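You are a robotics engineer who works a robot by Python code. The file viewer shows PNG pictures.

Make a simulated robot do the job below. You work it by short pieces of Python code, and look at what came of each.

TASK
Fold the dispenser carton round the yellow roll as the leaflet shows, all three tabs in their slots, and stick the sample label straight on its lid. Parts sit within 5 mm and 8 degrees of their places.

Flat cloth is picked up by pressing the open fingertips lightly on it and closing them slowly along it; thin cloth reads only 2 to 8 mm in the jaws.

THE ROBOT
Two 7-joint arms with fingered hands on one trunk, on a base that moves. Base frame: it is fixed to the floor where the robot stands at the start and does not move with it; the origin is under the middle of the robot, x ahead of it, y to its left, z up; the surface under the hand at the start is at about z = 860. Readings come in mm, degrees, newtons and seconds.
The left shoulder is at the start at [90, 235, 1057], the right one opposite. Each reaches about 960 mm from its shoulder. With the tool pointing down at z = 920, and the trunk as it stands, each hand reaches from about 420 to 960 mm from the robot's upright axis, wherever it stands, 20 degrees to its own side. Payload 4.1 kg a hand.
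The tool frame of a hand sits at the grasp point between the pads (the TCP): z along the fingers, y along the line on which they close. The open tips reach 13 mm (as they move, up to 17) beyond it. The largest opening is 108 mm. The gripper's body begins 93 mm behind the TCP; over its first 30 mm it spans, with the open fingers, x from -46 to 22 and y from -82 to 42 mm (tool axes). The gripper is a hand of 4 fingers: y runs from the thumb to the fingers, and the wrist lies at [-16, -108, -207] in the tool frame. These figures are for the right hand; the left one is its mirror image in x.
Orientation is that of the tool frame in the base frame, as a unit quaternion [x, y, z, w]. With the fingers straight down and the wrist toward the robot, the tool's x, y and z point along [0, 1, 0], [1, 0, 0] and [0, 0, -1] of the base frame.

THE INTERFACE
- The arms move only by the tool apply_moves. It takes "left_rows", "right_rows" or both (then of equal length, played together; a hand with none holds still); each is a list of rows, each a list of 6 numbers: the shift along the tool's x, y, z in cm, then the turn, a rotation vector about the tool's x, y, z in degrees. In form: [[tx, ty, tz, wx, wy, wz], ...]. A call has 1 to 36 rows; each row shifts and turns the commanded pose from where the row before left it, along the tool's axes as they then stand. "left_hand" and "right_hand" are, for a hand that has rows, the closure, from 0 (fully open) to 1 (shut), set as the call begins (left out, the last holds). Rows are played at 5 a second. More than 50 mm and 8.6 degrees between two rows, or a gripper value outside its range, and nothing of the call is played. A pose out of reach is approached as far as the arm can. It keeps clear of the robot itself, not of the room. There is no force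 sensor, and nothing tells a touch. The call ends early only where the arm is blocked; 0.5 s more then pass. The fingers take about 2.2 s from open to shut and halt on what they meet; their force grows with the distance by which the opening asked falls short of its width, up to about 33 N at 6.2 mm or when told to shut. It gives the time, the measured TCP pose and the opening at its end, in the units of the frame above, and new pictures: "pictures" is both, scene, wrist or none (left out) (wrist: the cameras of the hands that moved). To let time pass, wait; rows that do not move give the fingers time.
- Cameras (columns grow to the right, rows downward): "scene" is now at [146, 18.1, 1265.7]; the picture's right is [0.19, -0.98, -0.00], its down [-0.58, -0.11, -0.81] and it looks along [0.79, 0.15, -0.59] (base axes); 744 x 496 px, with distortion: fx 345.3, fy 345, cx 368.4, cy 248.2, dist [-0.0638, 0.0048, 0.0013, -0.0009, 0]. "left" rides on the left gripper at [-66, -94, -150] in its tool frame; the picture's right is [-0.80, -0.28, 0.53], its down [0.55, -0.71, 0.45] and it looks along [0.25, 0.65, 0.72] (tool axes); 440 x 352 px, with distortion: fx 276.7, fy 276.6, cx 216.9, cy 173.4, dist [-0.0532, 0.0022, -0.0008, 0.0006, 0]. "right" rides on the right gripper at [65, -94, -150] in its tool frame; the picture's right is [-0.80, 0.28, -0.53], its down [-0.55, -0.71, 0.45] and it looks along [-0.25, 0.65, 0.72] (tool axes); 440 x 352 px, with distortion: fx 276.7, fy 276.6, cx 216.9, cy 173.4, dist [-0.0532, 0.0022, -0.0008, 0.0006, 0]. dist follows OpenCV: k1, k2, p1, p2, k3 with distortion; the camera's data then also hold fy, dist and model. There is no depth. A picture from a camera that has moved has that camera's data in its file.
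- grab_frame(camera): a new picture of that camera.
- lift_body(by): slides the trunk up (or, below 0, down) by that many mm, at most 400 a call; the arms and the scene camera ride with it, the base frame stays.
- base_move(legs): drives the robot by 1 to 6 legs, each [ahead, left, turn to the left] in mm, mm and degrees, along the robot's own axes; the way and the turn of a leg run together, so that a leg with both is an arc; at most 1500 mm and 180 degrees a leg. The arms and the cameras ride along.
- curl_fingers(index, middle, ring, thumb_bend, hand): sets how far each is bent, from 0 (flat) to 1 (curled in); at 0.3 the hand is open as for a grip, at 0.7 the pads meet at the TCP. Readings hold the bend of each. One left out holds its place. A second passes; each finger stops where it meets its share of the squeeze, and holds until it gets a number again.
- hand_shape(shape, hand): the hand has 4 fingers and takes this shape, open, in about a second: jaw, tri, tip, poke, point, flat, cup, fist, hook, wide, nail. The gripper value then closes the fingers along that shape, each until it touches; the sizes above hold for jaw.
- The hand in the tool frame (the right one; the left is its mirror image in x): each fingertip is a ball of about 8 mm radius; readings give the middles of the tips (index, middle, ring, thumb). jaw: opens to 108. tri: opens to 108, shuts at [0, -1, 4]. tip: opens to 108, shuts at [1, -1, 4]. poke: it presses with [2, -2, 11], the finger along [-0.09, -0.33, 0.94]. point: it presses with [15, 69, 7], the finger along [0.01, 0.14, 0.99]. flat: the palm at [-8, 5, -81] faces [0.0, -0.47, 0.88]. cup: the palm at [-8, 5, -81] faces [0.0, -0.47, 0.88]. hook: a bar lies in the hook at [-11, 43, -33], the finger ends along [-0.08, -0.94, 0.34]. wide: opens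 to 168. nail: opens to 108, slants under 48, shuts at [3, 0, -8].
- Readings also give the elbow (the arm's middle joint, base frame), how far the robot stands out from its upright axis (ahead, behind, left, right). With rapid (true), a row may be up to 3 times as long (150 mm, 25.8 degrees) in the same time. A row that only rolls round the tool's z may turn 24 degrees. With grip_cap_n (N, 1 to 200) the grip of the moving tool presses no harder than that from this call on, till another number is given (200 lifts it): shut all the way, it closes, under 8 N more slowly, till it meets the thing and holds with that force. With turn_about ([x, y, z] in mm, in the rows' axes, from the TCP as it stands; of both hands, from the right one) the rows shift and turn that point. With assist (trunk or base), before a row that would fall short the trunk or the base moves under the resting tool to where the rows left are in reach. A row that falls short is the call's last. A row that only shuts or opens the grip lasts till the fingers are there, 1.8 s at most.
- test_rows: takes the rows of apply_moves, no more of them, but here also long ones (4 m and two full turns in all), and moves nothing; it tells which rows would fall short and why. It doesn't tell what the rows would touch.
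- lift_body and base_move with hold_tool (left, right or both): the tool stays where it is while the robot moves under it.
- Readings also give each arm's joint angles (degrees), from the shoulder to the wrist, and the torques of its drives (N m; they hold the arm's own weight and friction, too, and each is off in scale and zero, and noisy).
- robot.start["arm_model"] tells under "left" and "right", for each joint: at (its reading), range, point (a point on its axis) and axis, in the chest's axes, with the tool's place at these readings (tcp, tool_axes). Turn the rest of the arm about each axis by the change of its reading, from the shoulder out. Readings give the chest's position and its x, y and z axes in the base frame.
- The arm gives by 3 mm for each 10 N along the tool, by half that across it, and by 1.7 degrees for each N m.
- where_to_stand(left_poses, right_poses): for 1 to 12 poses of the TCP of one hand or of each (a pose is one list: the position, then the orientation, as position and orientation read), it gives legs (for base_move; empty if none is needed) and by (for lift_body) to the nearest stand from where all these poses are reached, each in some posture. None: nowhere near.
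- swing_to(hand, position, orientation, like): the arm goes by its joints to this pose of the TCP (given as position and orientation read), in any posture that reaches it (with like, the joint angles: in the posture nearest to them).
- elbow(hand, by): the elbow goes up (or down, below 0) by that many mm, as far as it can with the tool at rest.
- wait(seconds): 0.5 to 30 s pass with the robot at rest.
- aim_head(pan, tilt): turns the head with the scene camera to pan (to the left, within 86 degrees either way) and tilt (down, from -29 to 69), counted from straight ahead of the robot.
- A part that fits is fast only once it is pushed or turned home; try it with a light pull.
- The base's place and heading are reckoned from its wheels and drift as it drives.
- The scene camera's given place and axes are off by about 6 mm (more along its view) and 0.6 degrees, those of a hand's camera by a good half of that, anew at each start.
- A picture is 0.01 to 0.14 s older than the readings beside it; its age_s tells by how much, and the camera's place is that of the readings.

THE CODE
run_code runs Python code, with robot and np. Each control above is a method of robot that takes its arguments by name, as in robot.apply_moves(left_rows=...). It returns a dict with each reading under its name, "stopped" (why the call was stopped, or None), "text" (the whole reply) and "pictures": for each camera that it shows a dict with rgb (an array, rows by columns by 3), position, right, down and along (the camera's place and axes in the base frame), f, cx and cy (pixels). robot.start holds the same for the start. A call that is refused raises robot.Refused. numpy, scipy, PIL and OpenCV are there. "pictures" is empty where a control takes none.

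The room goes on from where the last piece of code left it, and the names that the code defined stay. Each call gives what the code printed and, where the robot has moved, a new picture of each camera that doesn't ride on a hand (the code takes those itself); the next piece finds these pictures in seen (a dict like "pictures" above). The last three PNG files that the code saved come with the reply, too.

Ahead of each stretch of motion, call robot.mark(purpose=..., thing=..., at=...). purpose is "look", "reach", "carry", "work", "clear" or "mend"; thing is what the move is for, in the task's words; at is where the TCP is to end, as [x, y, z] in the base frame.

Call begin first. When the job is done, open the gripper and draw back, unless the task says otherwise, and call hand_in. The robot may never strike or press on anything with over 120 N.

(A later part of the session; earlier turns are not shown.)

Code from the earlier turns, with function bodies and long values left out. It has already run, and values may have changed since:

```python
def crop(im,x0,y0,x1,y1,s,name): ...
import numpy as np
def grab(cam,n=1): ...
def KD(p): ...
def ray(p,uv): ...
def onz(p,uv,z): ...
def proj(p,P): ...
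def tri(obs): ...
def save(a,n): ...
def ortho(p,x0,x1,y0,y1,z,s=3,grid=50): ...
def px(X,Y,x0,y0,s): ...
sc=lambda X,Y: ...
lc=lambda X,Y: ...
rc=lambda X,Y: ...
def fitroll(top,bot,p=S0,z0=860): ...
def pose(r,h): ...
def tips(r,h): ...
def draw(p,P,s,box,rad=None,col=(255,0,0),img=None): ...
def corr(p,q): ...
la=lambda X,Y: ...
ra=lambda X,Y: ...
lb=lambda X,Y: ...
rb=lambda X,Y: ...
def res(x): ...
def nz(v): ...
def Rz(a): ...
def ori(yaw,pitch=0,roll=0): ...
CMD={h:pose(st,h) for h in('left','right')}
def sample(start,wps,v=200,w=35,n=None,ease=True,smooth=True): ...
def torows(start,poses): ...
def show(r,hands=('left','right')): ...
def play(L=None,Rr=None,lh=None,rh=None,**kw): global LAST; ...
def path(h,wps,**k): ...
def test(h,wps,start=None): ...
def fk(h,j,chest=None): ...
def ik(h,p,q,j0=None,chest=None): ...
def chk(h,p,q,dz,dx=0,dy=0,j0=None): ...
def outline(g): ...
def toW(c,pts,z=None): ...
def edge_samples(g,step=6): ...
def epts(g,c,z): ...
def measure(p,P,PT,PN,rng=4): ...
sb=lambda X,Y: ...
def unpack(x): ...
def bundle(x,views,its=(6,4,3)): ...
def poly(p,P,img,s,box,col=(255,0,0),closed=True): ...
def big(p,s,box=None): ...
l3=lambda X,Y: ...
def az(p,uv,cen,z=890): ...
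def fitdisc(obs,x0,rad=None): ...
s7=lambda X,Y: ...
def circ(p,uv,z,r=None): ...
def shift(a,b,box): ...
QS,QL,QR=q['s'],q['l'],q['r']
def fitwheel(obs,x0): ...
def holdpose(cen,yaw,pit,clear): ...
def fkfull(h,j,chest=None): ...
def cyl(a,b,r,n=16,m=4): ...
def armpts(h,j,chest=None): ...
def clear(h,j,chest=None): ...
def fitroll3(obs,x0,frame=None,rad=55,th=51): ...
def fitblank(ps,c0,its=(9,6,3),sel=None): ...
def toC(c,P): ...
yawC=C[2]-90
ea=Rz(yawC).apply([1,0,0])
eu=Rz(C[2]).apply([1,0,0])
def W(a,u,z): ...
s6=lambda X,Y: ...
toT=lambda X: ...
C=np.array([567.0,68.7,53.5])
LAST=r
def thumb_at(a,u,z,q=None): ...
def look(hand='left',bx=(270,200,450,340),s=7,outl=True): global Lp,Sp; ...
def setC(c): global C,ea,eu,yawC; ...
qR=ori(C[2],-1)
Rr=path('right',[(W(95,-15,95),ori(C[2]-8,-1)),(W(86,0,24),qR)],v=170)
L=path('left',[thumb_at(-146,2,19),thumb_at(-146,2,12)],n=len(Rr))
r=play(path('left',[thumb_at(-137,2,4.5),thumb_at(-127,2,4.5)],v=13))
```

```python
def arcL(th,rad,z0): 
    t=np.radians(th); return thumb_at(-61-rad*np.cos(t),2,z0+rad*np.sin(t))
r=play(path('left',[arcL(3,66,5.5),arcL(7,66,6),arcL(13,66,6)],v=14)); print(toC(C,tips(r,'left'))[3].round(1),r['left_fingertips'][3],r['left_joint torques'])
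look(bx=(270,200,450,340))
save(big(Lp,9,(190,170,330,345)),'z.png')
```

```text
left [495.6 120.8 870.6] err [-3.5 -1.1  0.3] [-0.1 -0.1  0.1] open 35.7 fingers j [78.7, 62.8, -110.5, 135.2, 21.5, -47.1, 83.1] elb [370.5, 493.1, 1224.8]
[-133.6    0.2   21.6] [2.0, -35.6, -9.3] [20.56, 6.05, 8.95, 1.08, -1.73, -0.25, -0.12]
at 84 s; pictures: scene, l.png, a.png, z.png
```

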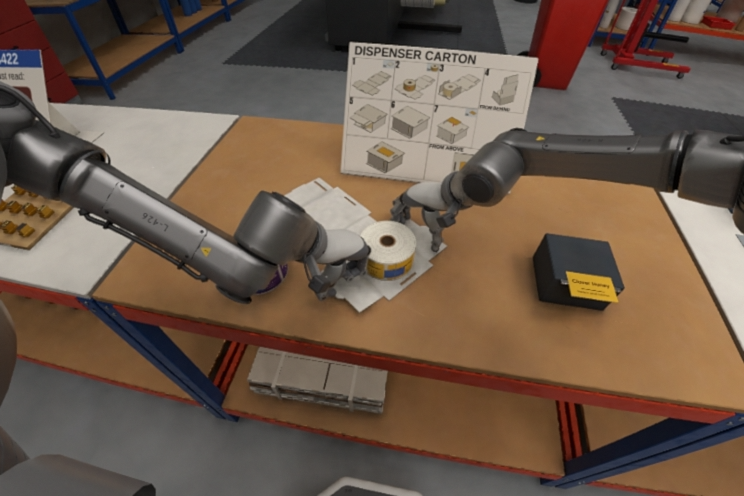

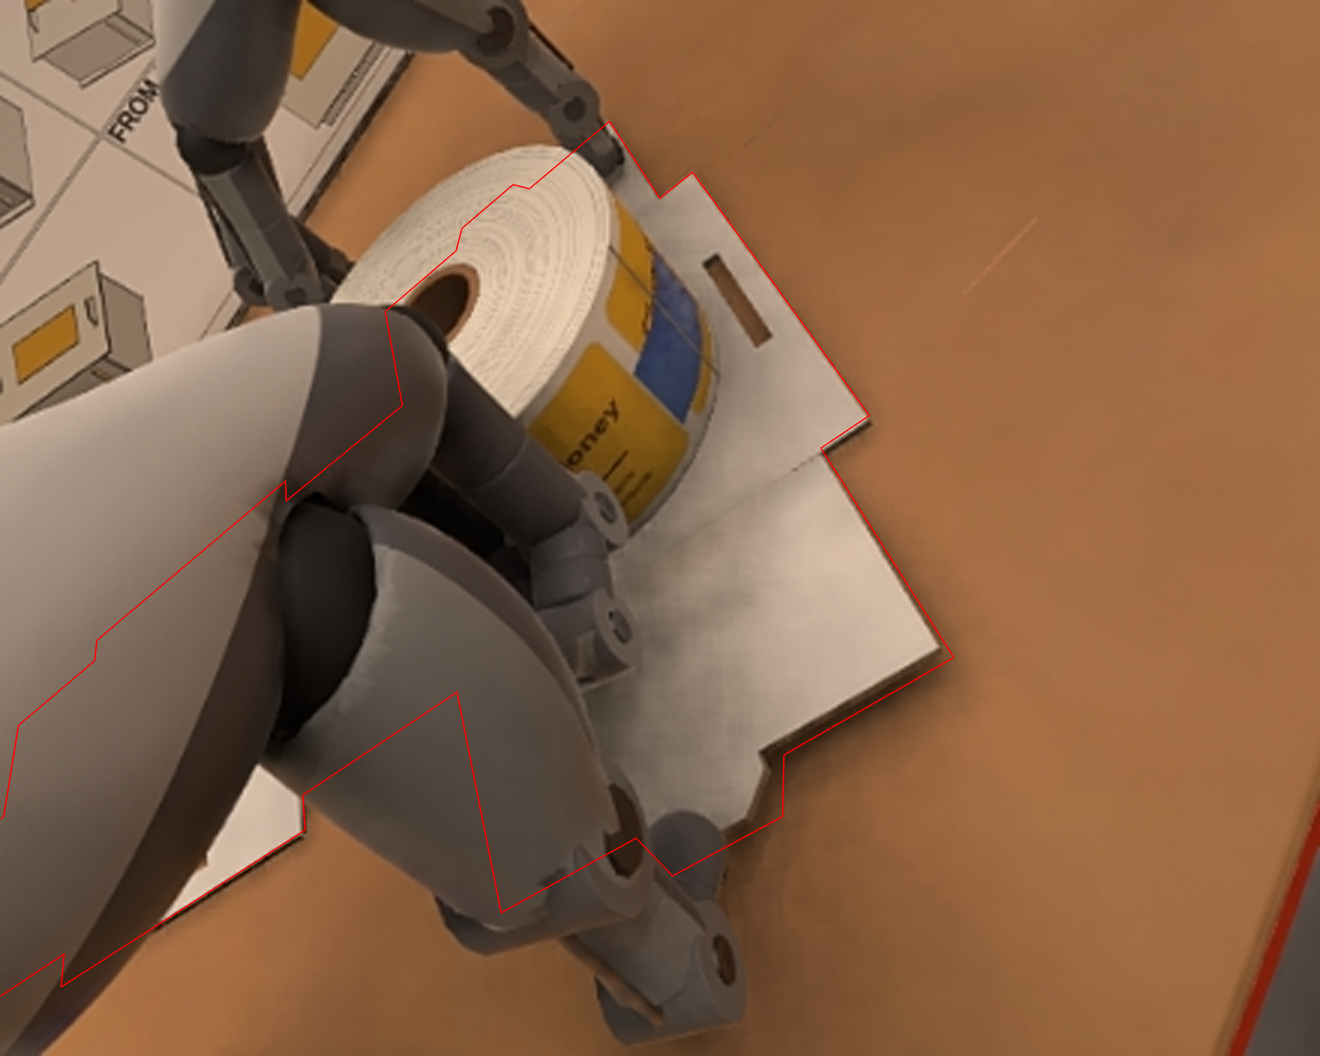

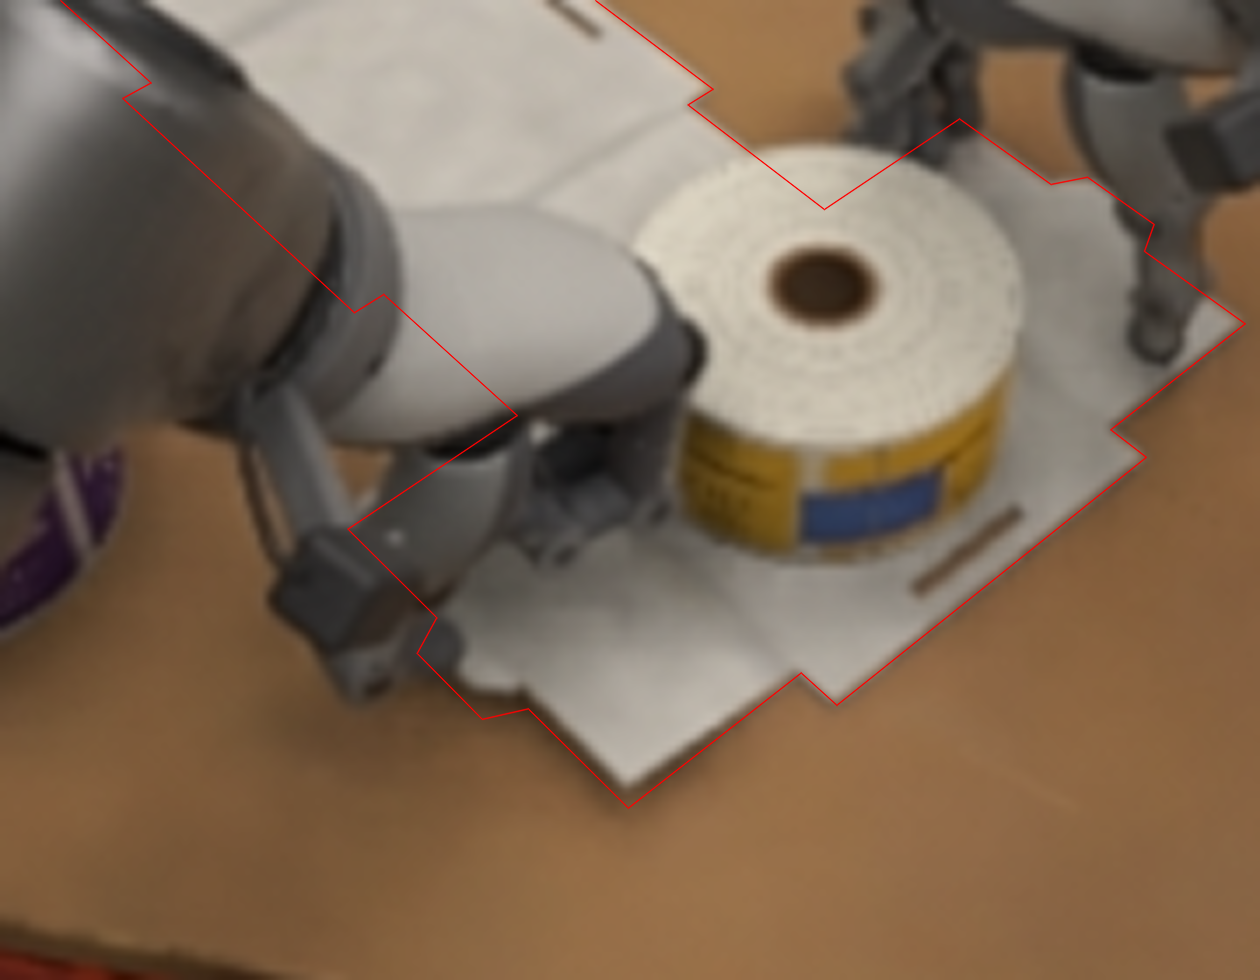

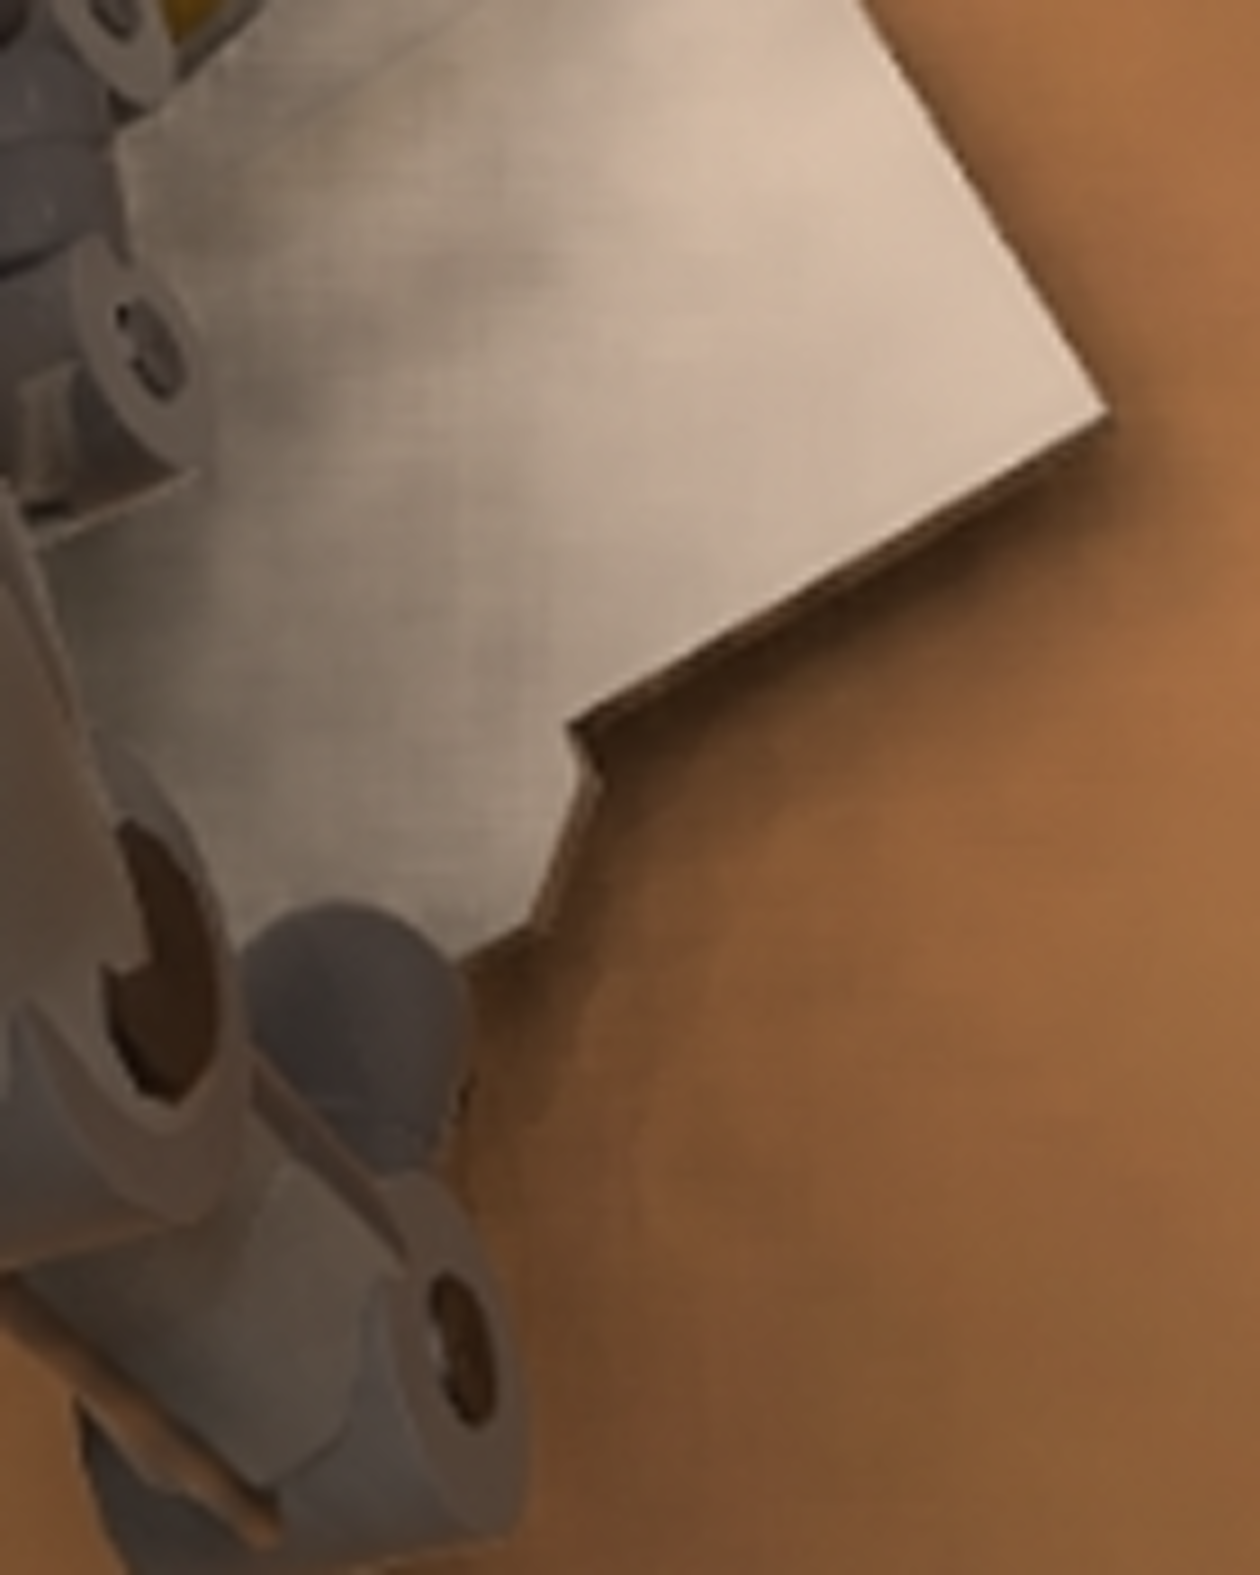

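```python
def arcL2(th,p,q=None):
    t=np.radians(th); return thumb_at(-61-(71-p)*np.cos(t)-3,2,1.5+(71-p)*np.sin(t)+6,q)
r=play(path('left',[arcL2(20,6),arcL2(32,5.5),arcL2(45,5),arcL2(58,4.5),arcL2(70,4),arcL2(82,4)],v=45)); print(toC(C,tips(r,'left'))[3].round(1),r['left_fingertips'][3],r['left_joint torques'])
look(bx=(270,180,470,340),s=6)
Rp=corr(grab('right',3),QR); save(big(Rp,3),'r.png')
```

```text
left [537.8  89.3 923.9] err [-2.8 -1.2  0.6] [-0.  -0.1  0.1] open 33.6 fingers j [89.2, 59.7, -109.2, 132.0, 35.0, -44.9, 80.4] elb [395.1, 461.7, 1283.1]
[-76.2   0.6  74.2] [2.1, -30.9, -8.7] [19.78, 5.6, 8.3, 0.76, -1.23, -0.19, -0.07]
at 87 s; pictures: scene, l.png, a.png, r.png
```

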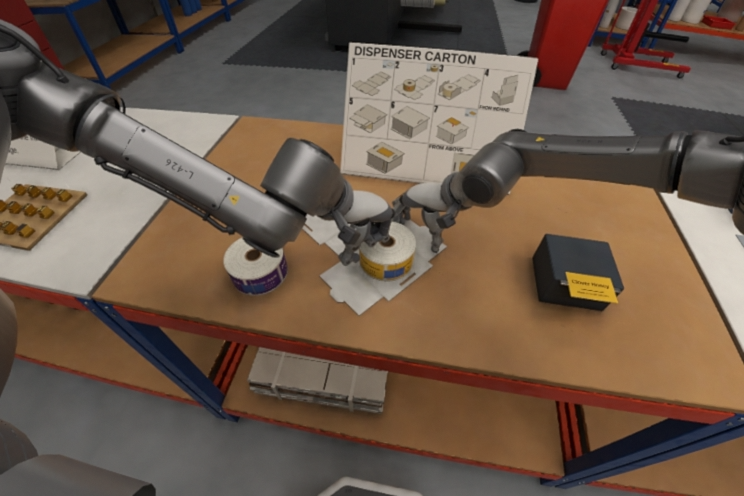

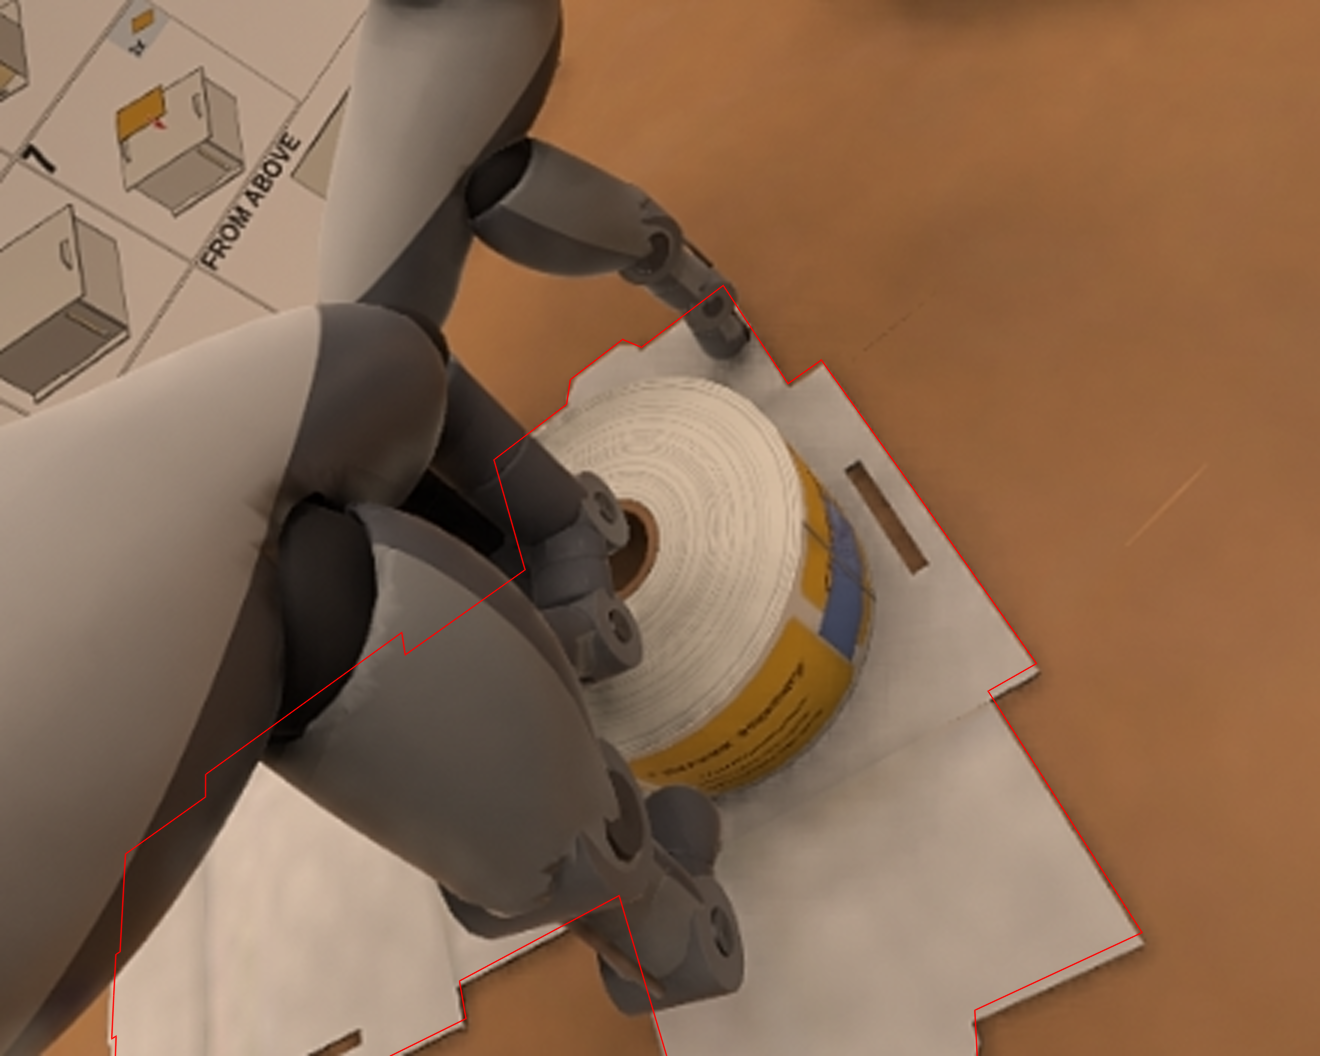

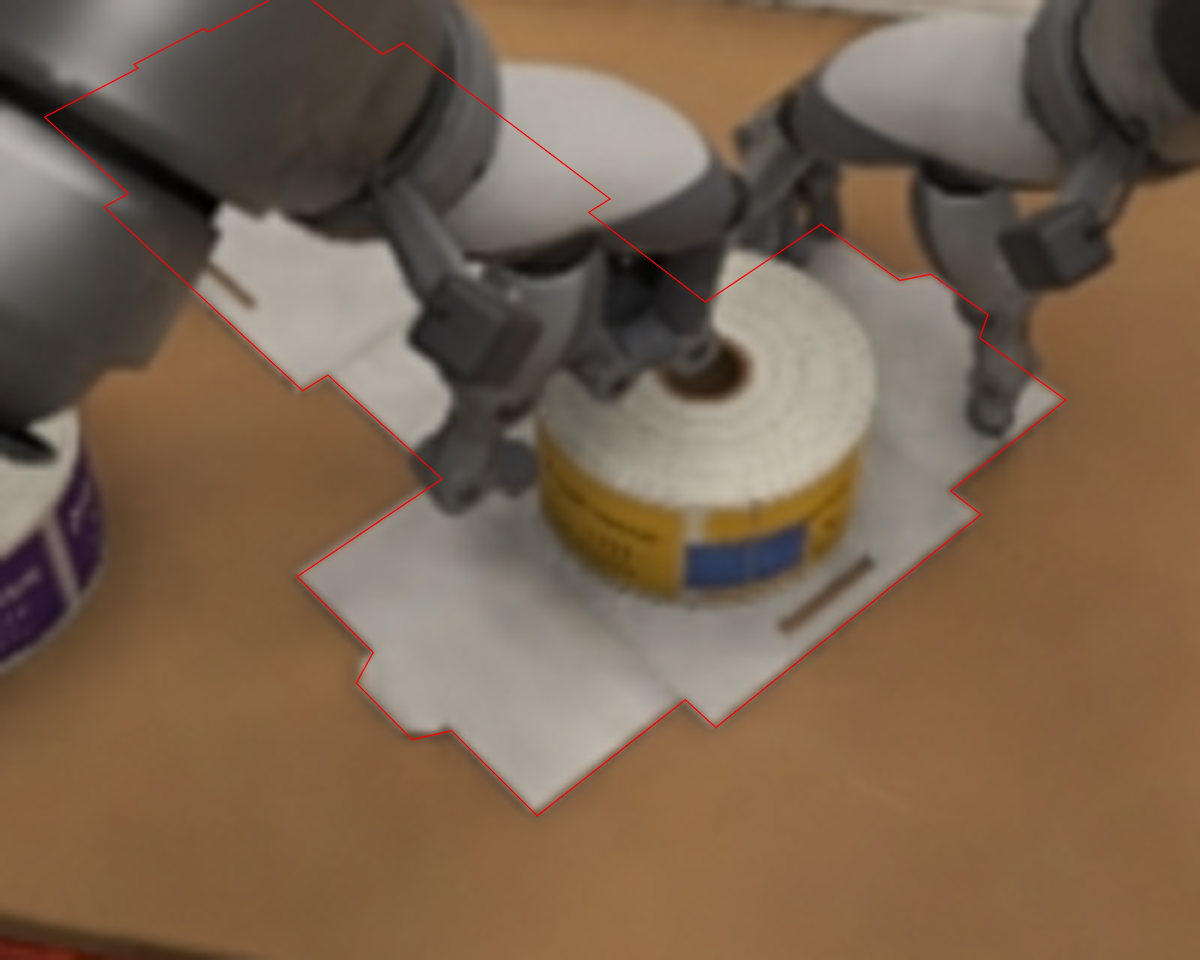

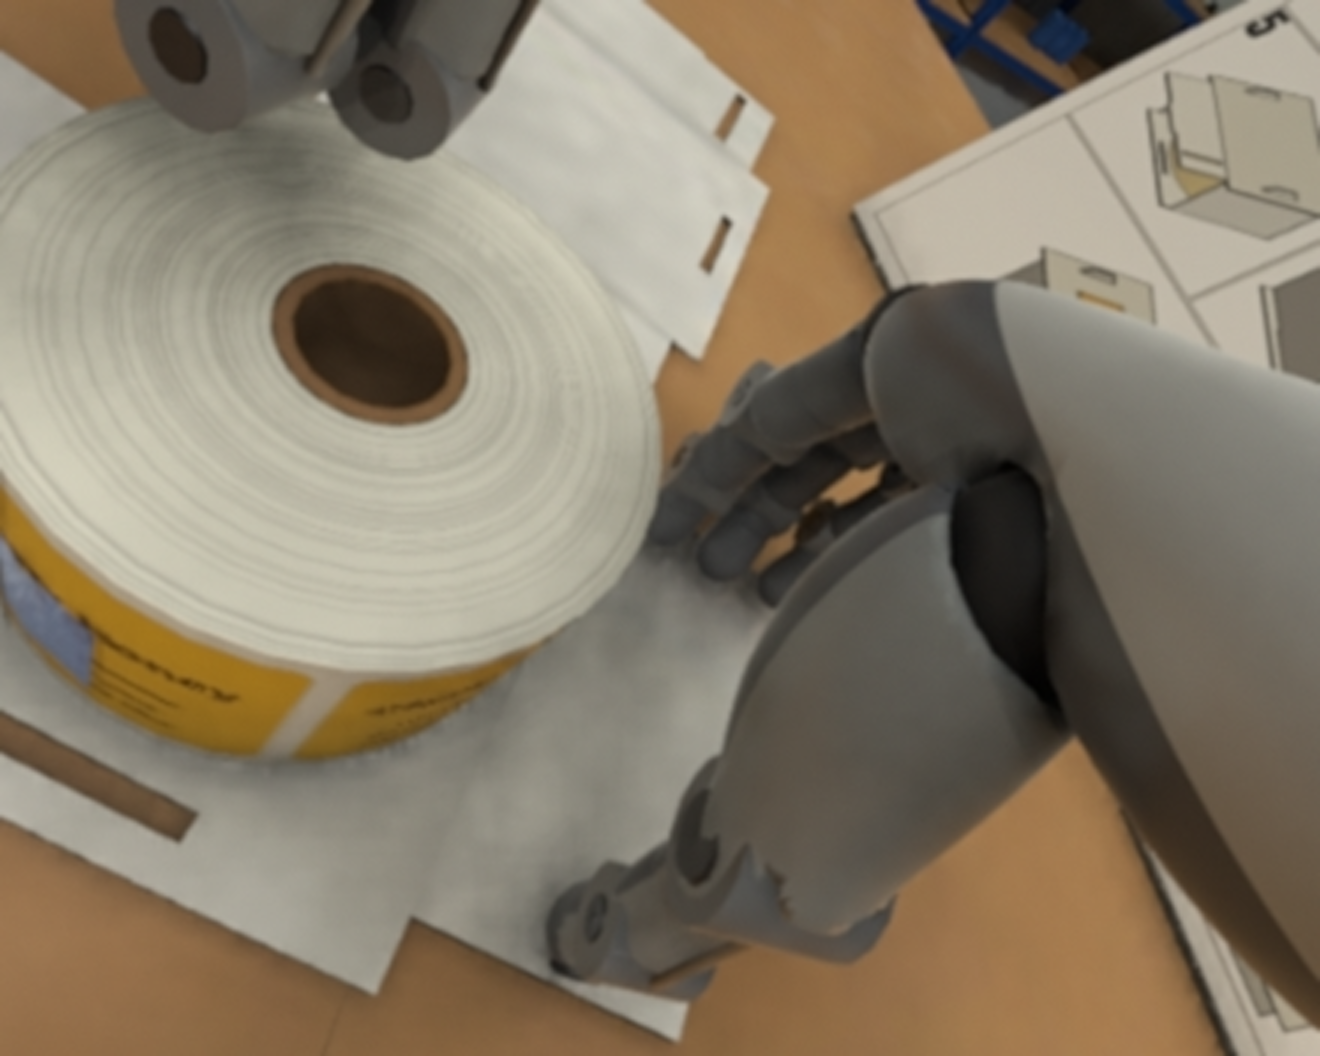

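```python
robot.mark(purpose="mend",thing="carton's left side wall",at=[float(v) for v in W(-40,0,53)])
def arcL3(th,p,q=None,dz=0):
    t=np.radians(th); return thumb_at(-61-(71-p)*np.cos(t)-3.5,2,1.5+(71-p)*np.sin(t)+6.5+dz,q)
r=play(path('left',[thumb_at(-125,2,50),thumb_at(-145,2,18),thumb_at(-143,2,4.5)],v=110))
r=play(path('left',[thumb_at(-135,2,4.0),thumb_at(-125,2,4.5),arcL3(4,10.5,dz=-1.5),arcL3(12,10.5,ori(yawC,-6)),arcL3(20,10.5,ori(yawC,-9)),arcL3(28,10,ori(yawC,-10))],v=22)); print(toC(C,tips(r,'left'))[3].round(1),r['left_fingertips'][3],r['left_joint torques'])
look(bx=(270,180,470,340),s=6)
save(big(Lp,9,(190,170,330,345)),'z.png')
```

```text
left [483.8 130.3 857.5] err [-1.2 -2.2  3.5] [ 0.1 -0.   0.1] open 33.2 fingers j [75.8, 63.5, -111.3, 135.5, 17.6, -47.3, 83.6] elb [364.7, 503.7, 1219.7]
left [500.5 118.8 883.4] err [-2.9  0.2  0.7] [-0.  -0.2  0. ] open 34.9 fingers j [88.4, 59.8, -114.1, 134.1, 36.4, -45.9, 79.3] elb [393.5, 468.3, 1272.6]
[-125.6    1.3   38.3] [1.7, -34.3, -9.2] [20.54, 4.2, 7.81, 0.57, -1.33, 0.09, -0.14]
at 91 s; pictures: scene, l.png, a.png, z.png
```

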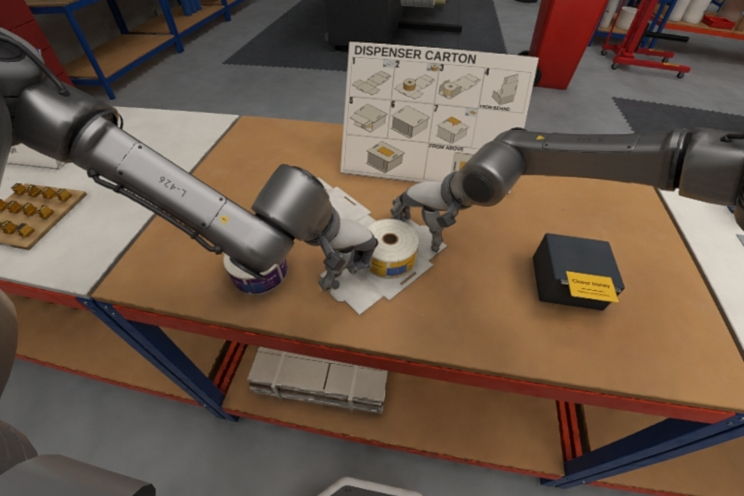

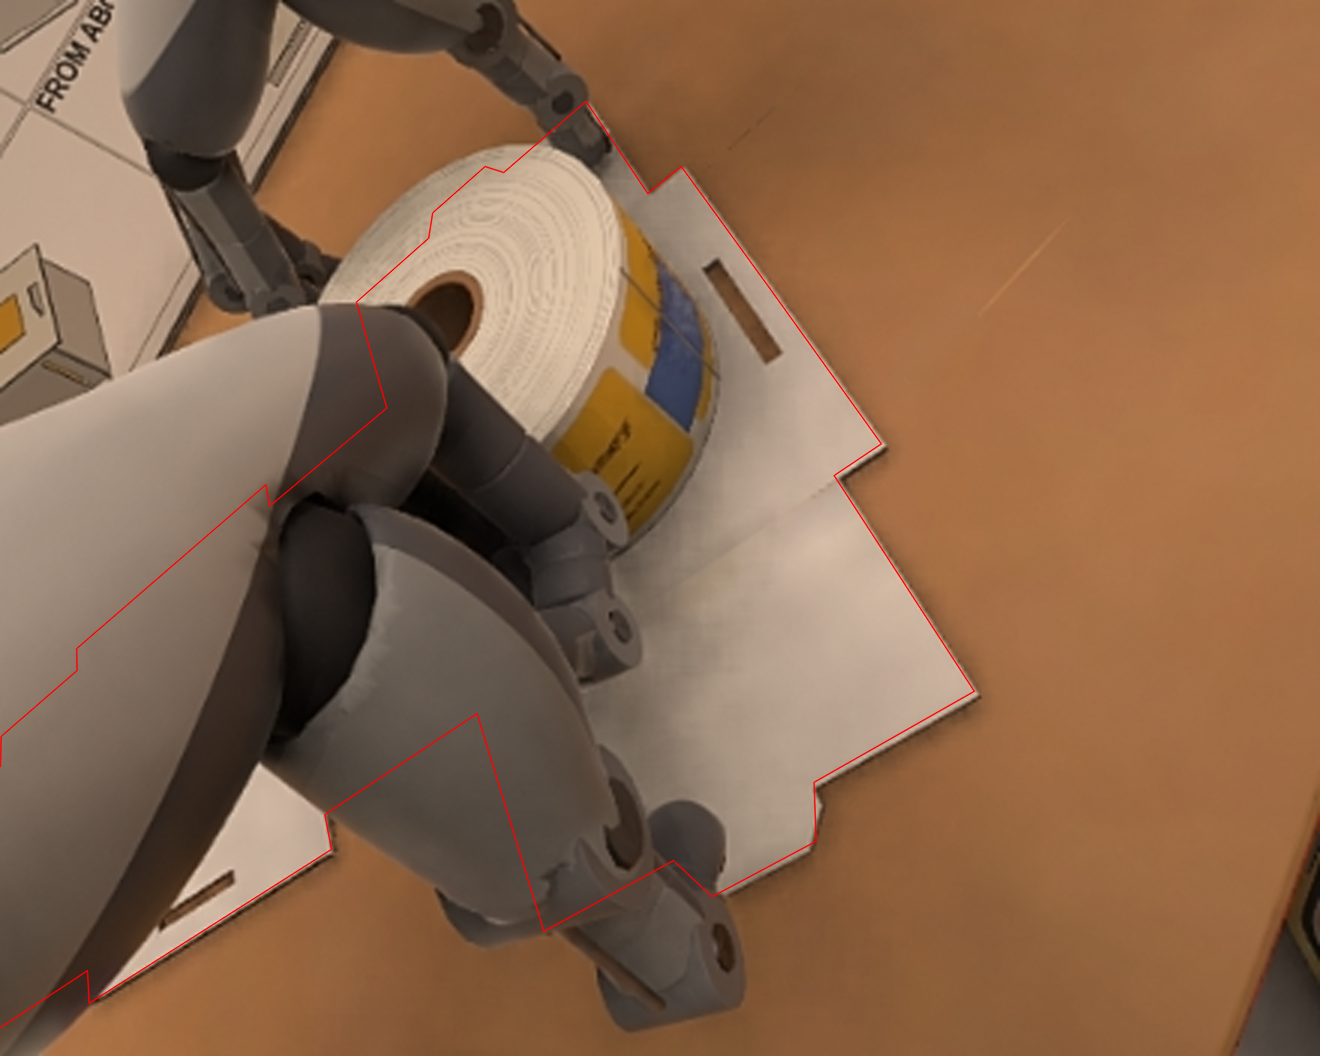

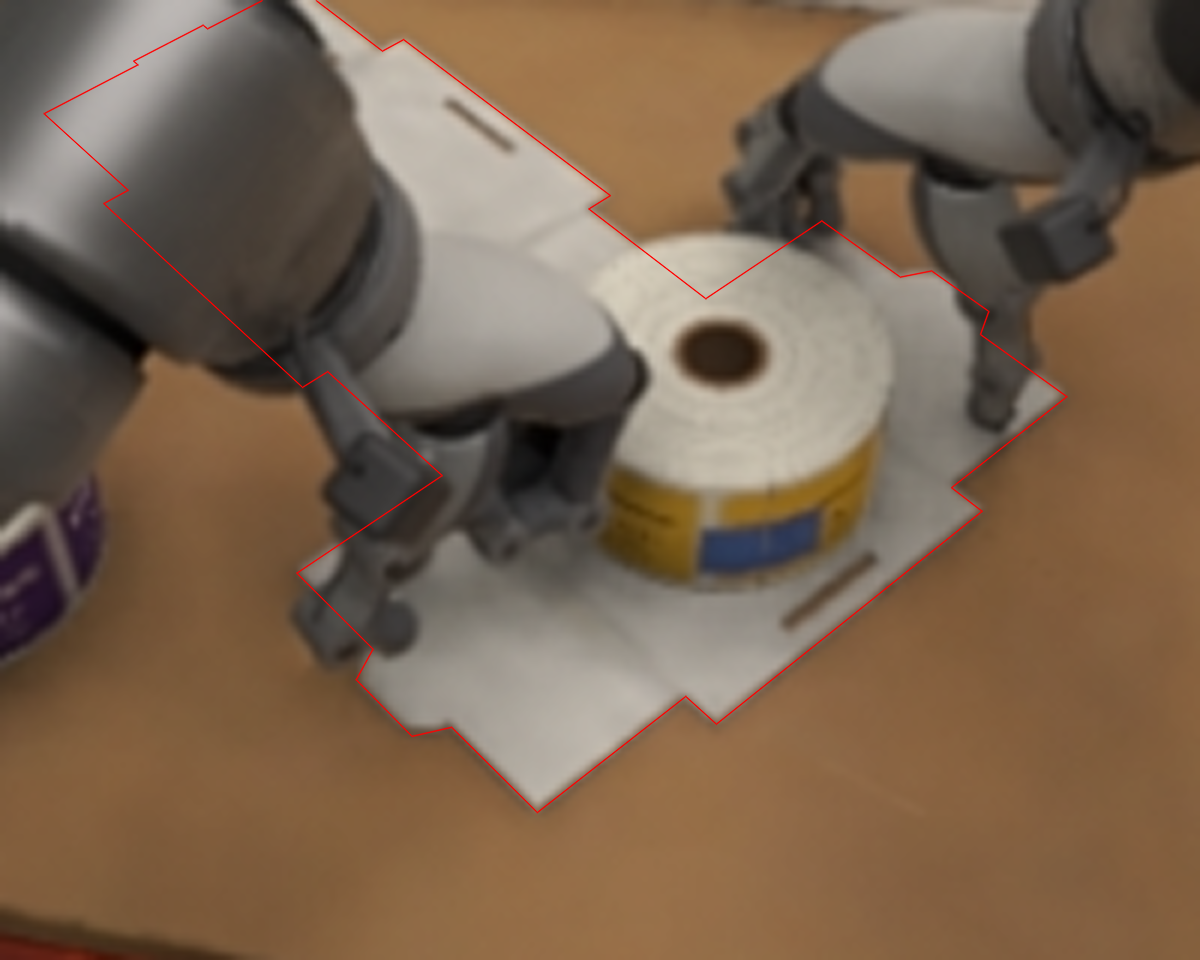

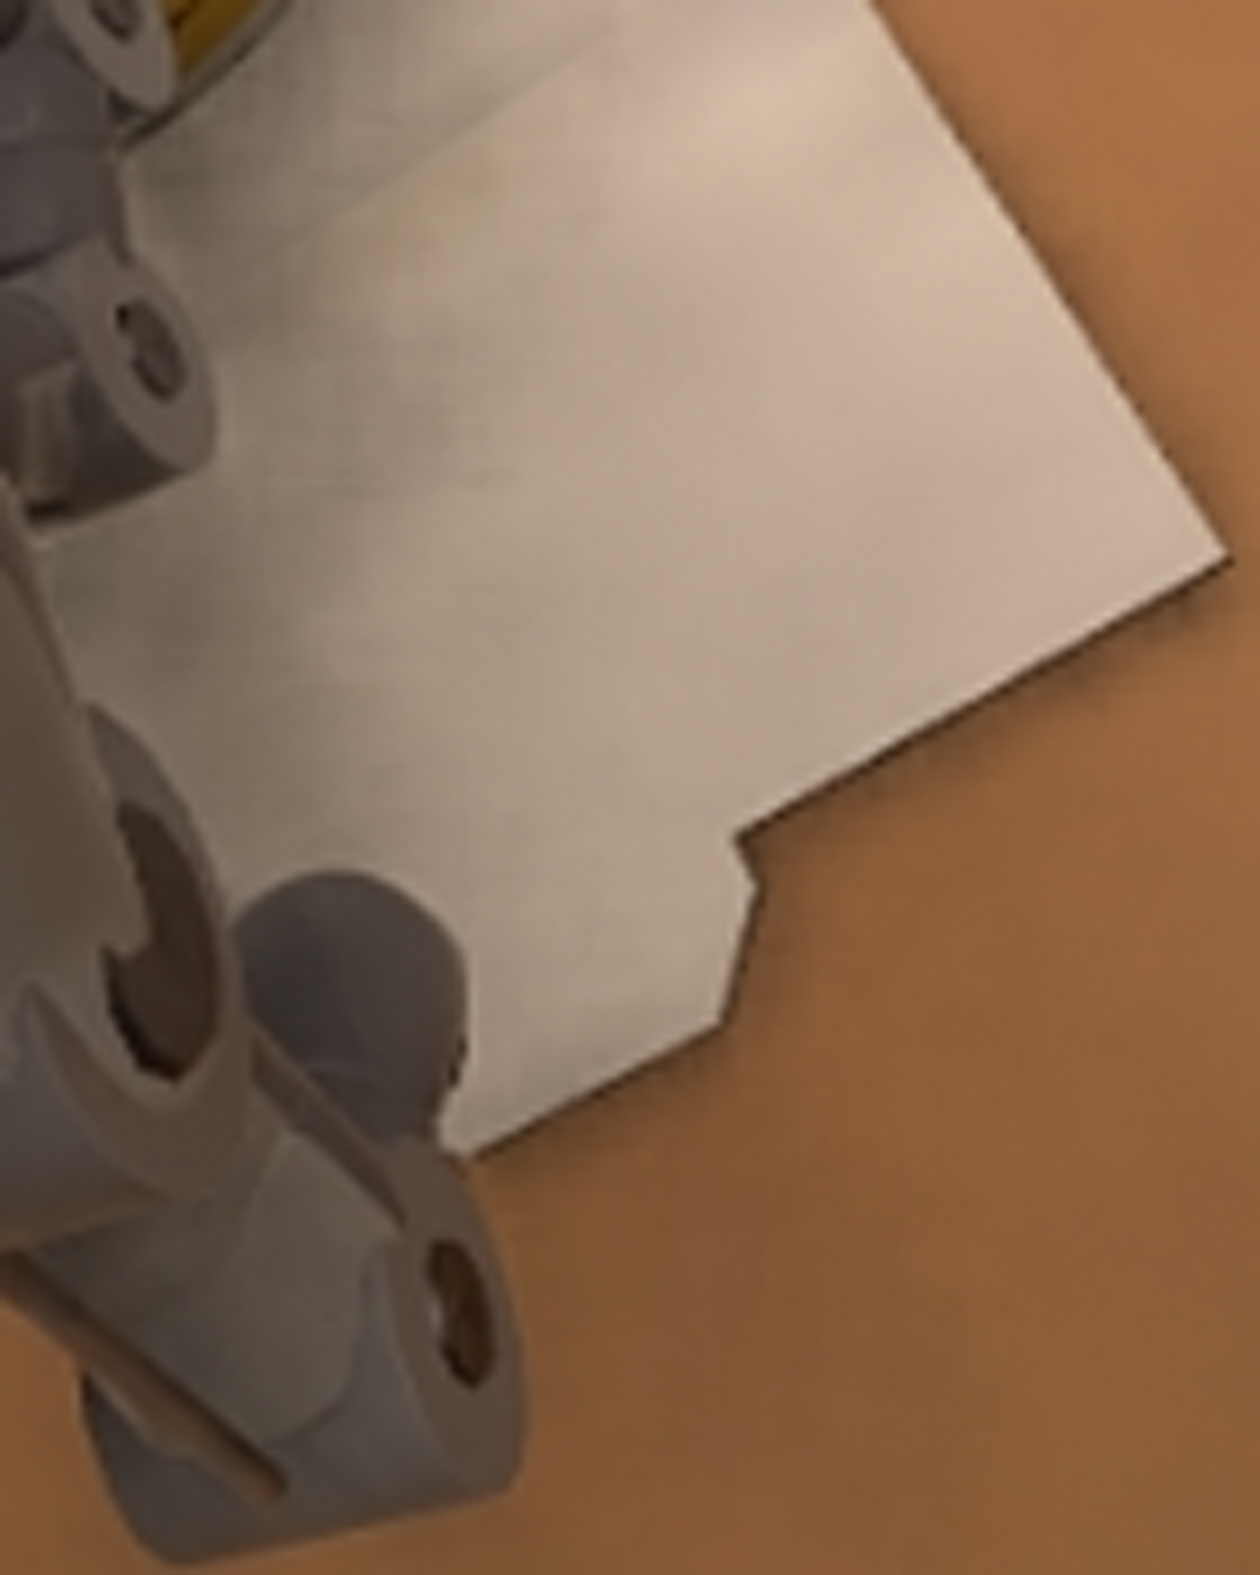

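```python
TH=np.array([1.7,-34.3,-9.2])
def arcL4(th,p,psi,dz=0,u=2):
    t=np.radians(th); e=np.radians(-55+psi)
    return thumb_at(-61-(71-p)*np.cos(t)-7.3*np.cos(e)+2.2,u,1.5+(71-p)*np.sin(t)-7.3*np.sin(e)+dz,ori(yawC,psi))
qN=ori(yawC,-2)
r=play(path('left',[thumb_at(-144,2,20),thumb_at(-141,2,4.5)],v=70),grip_cap_n=33)
r=play(path('left',[thumb_at(-134,2,4.0),thumb_at(-127.5,2,4.5),arcL4(4,7,1,dz=-1),arcL4(10,7.5,8)],v=20,w=15)); print(toC(C,tips(r,'left'))[3].round(1),r['left_fingertips'][3],r['left_joint torques'])
look(bx=(270,180,470,340),s=6)
```

```text
left [488.1 127.6 859.2] err [-1.9 -0.   5.1] [ 0.1  0.2 -0. ] open 34.7 fingers j [76.4, 63.5, -111.2, 135.3, 17.2, -46.9, 84.0] elb [363.4, 502.9, 1217.8]
left [499.2 118.  874. ] err [-3.5  0.   0.5] [0.1 0.1 0.5] open 39.1 fingers j [68.8, 65.6, -106.1, 135.2, 2.6, -46.8, 88.9] elb [347.1, 521.4, 1192.0]
[-134.7    0.5   16.5] [2.7, -40.0, -8.0] [18.28, 7.32, 8.78, 1.86, -1.69, -0.38, -0.13]
at 95 s; pictures: scene, l.png, a.png
```

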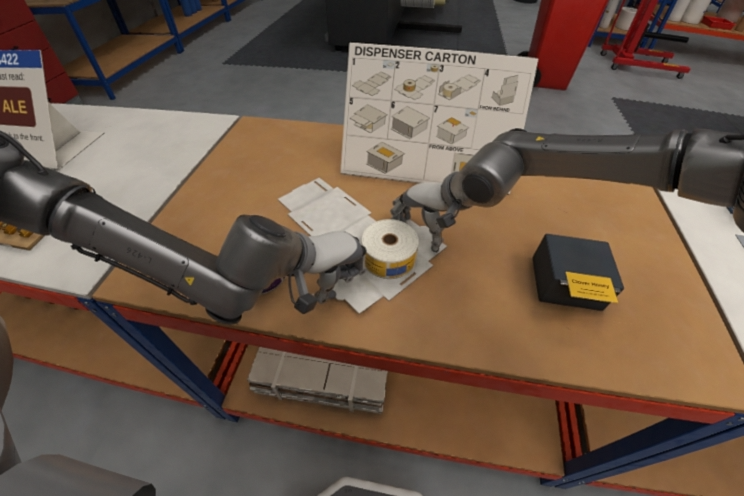

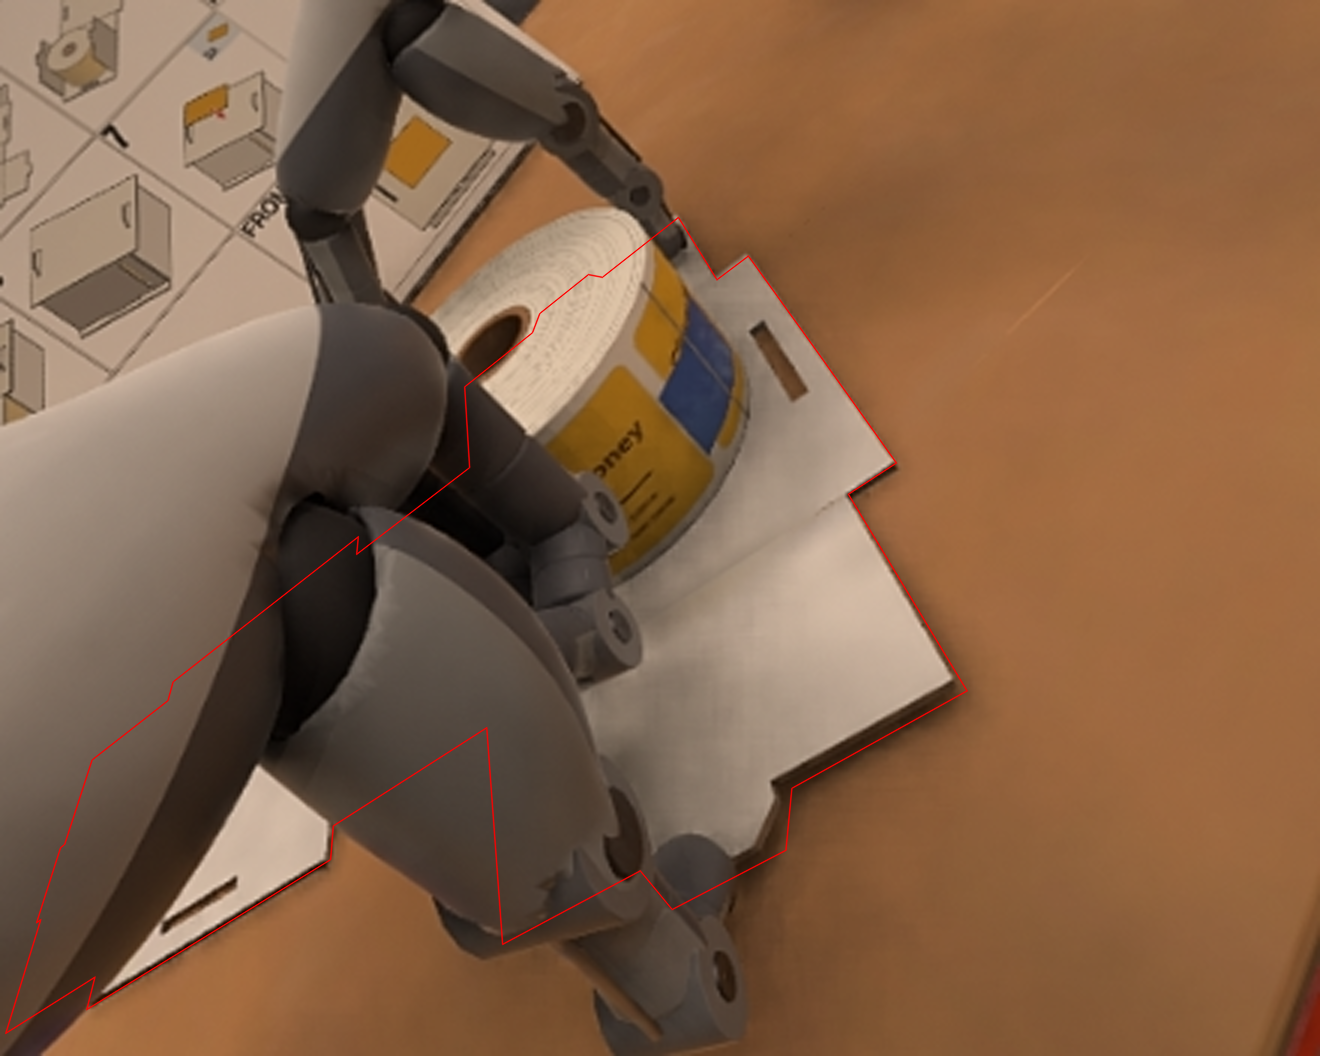

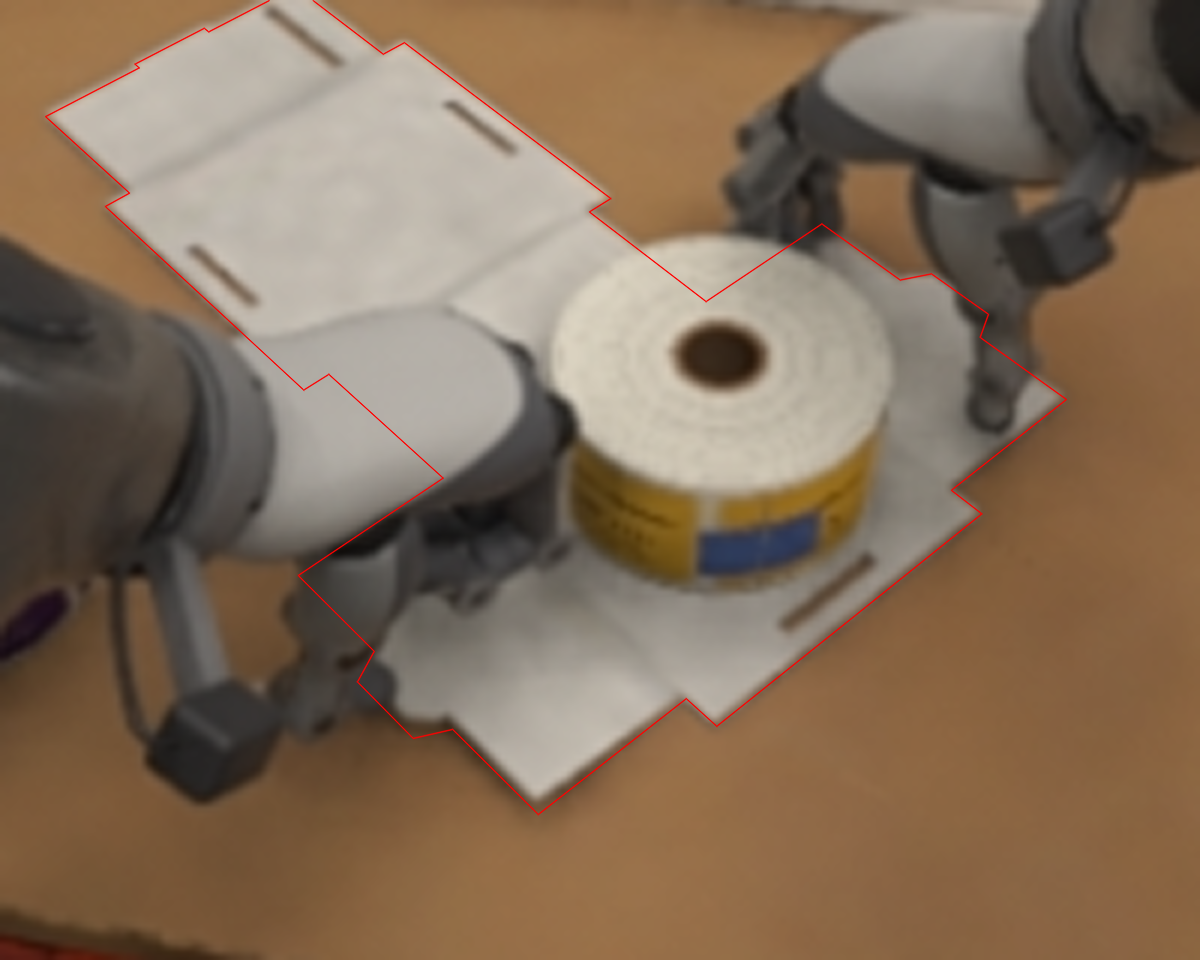

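```python
r=play(path('left',[arcL4(16,8.5,15),arcL4(25,9,21),arcL4(35,9,25)],v=25,w=15)); print(toC(C,tips(r,'left'))[3].round(1),r['left_fingertips'][3],r['left_joint torques'])
look(bx=(270,180,470,340),s=6)
```

```text
left [507.4 110.5 907.2] err [-3.4 -1.4  0.3] [ 0.1 -0.3  0.2] open 40.6 fingers j [55.1, 68.5, -95.7, 134.0, -22.4, -44.2, 97.3] elb [301.6, 546.9, 1149.7]
[-1.223e+02 -1.000e-01  3.610e+01] [2.9, -40.4, -6.7] [15.72, 8.26, 7.53, 3.81, -0.98, -0.32, -0.07]
at 97 s; pictures: scene, l.png, a.png
```

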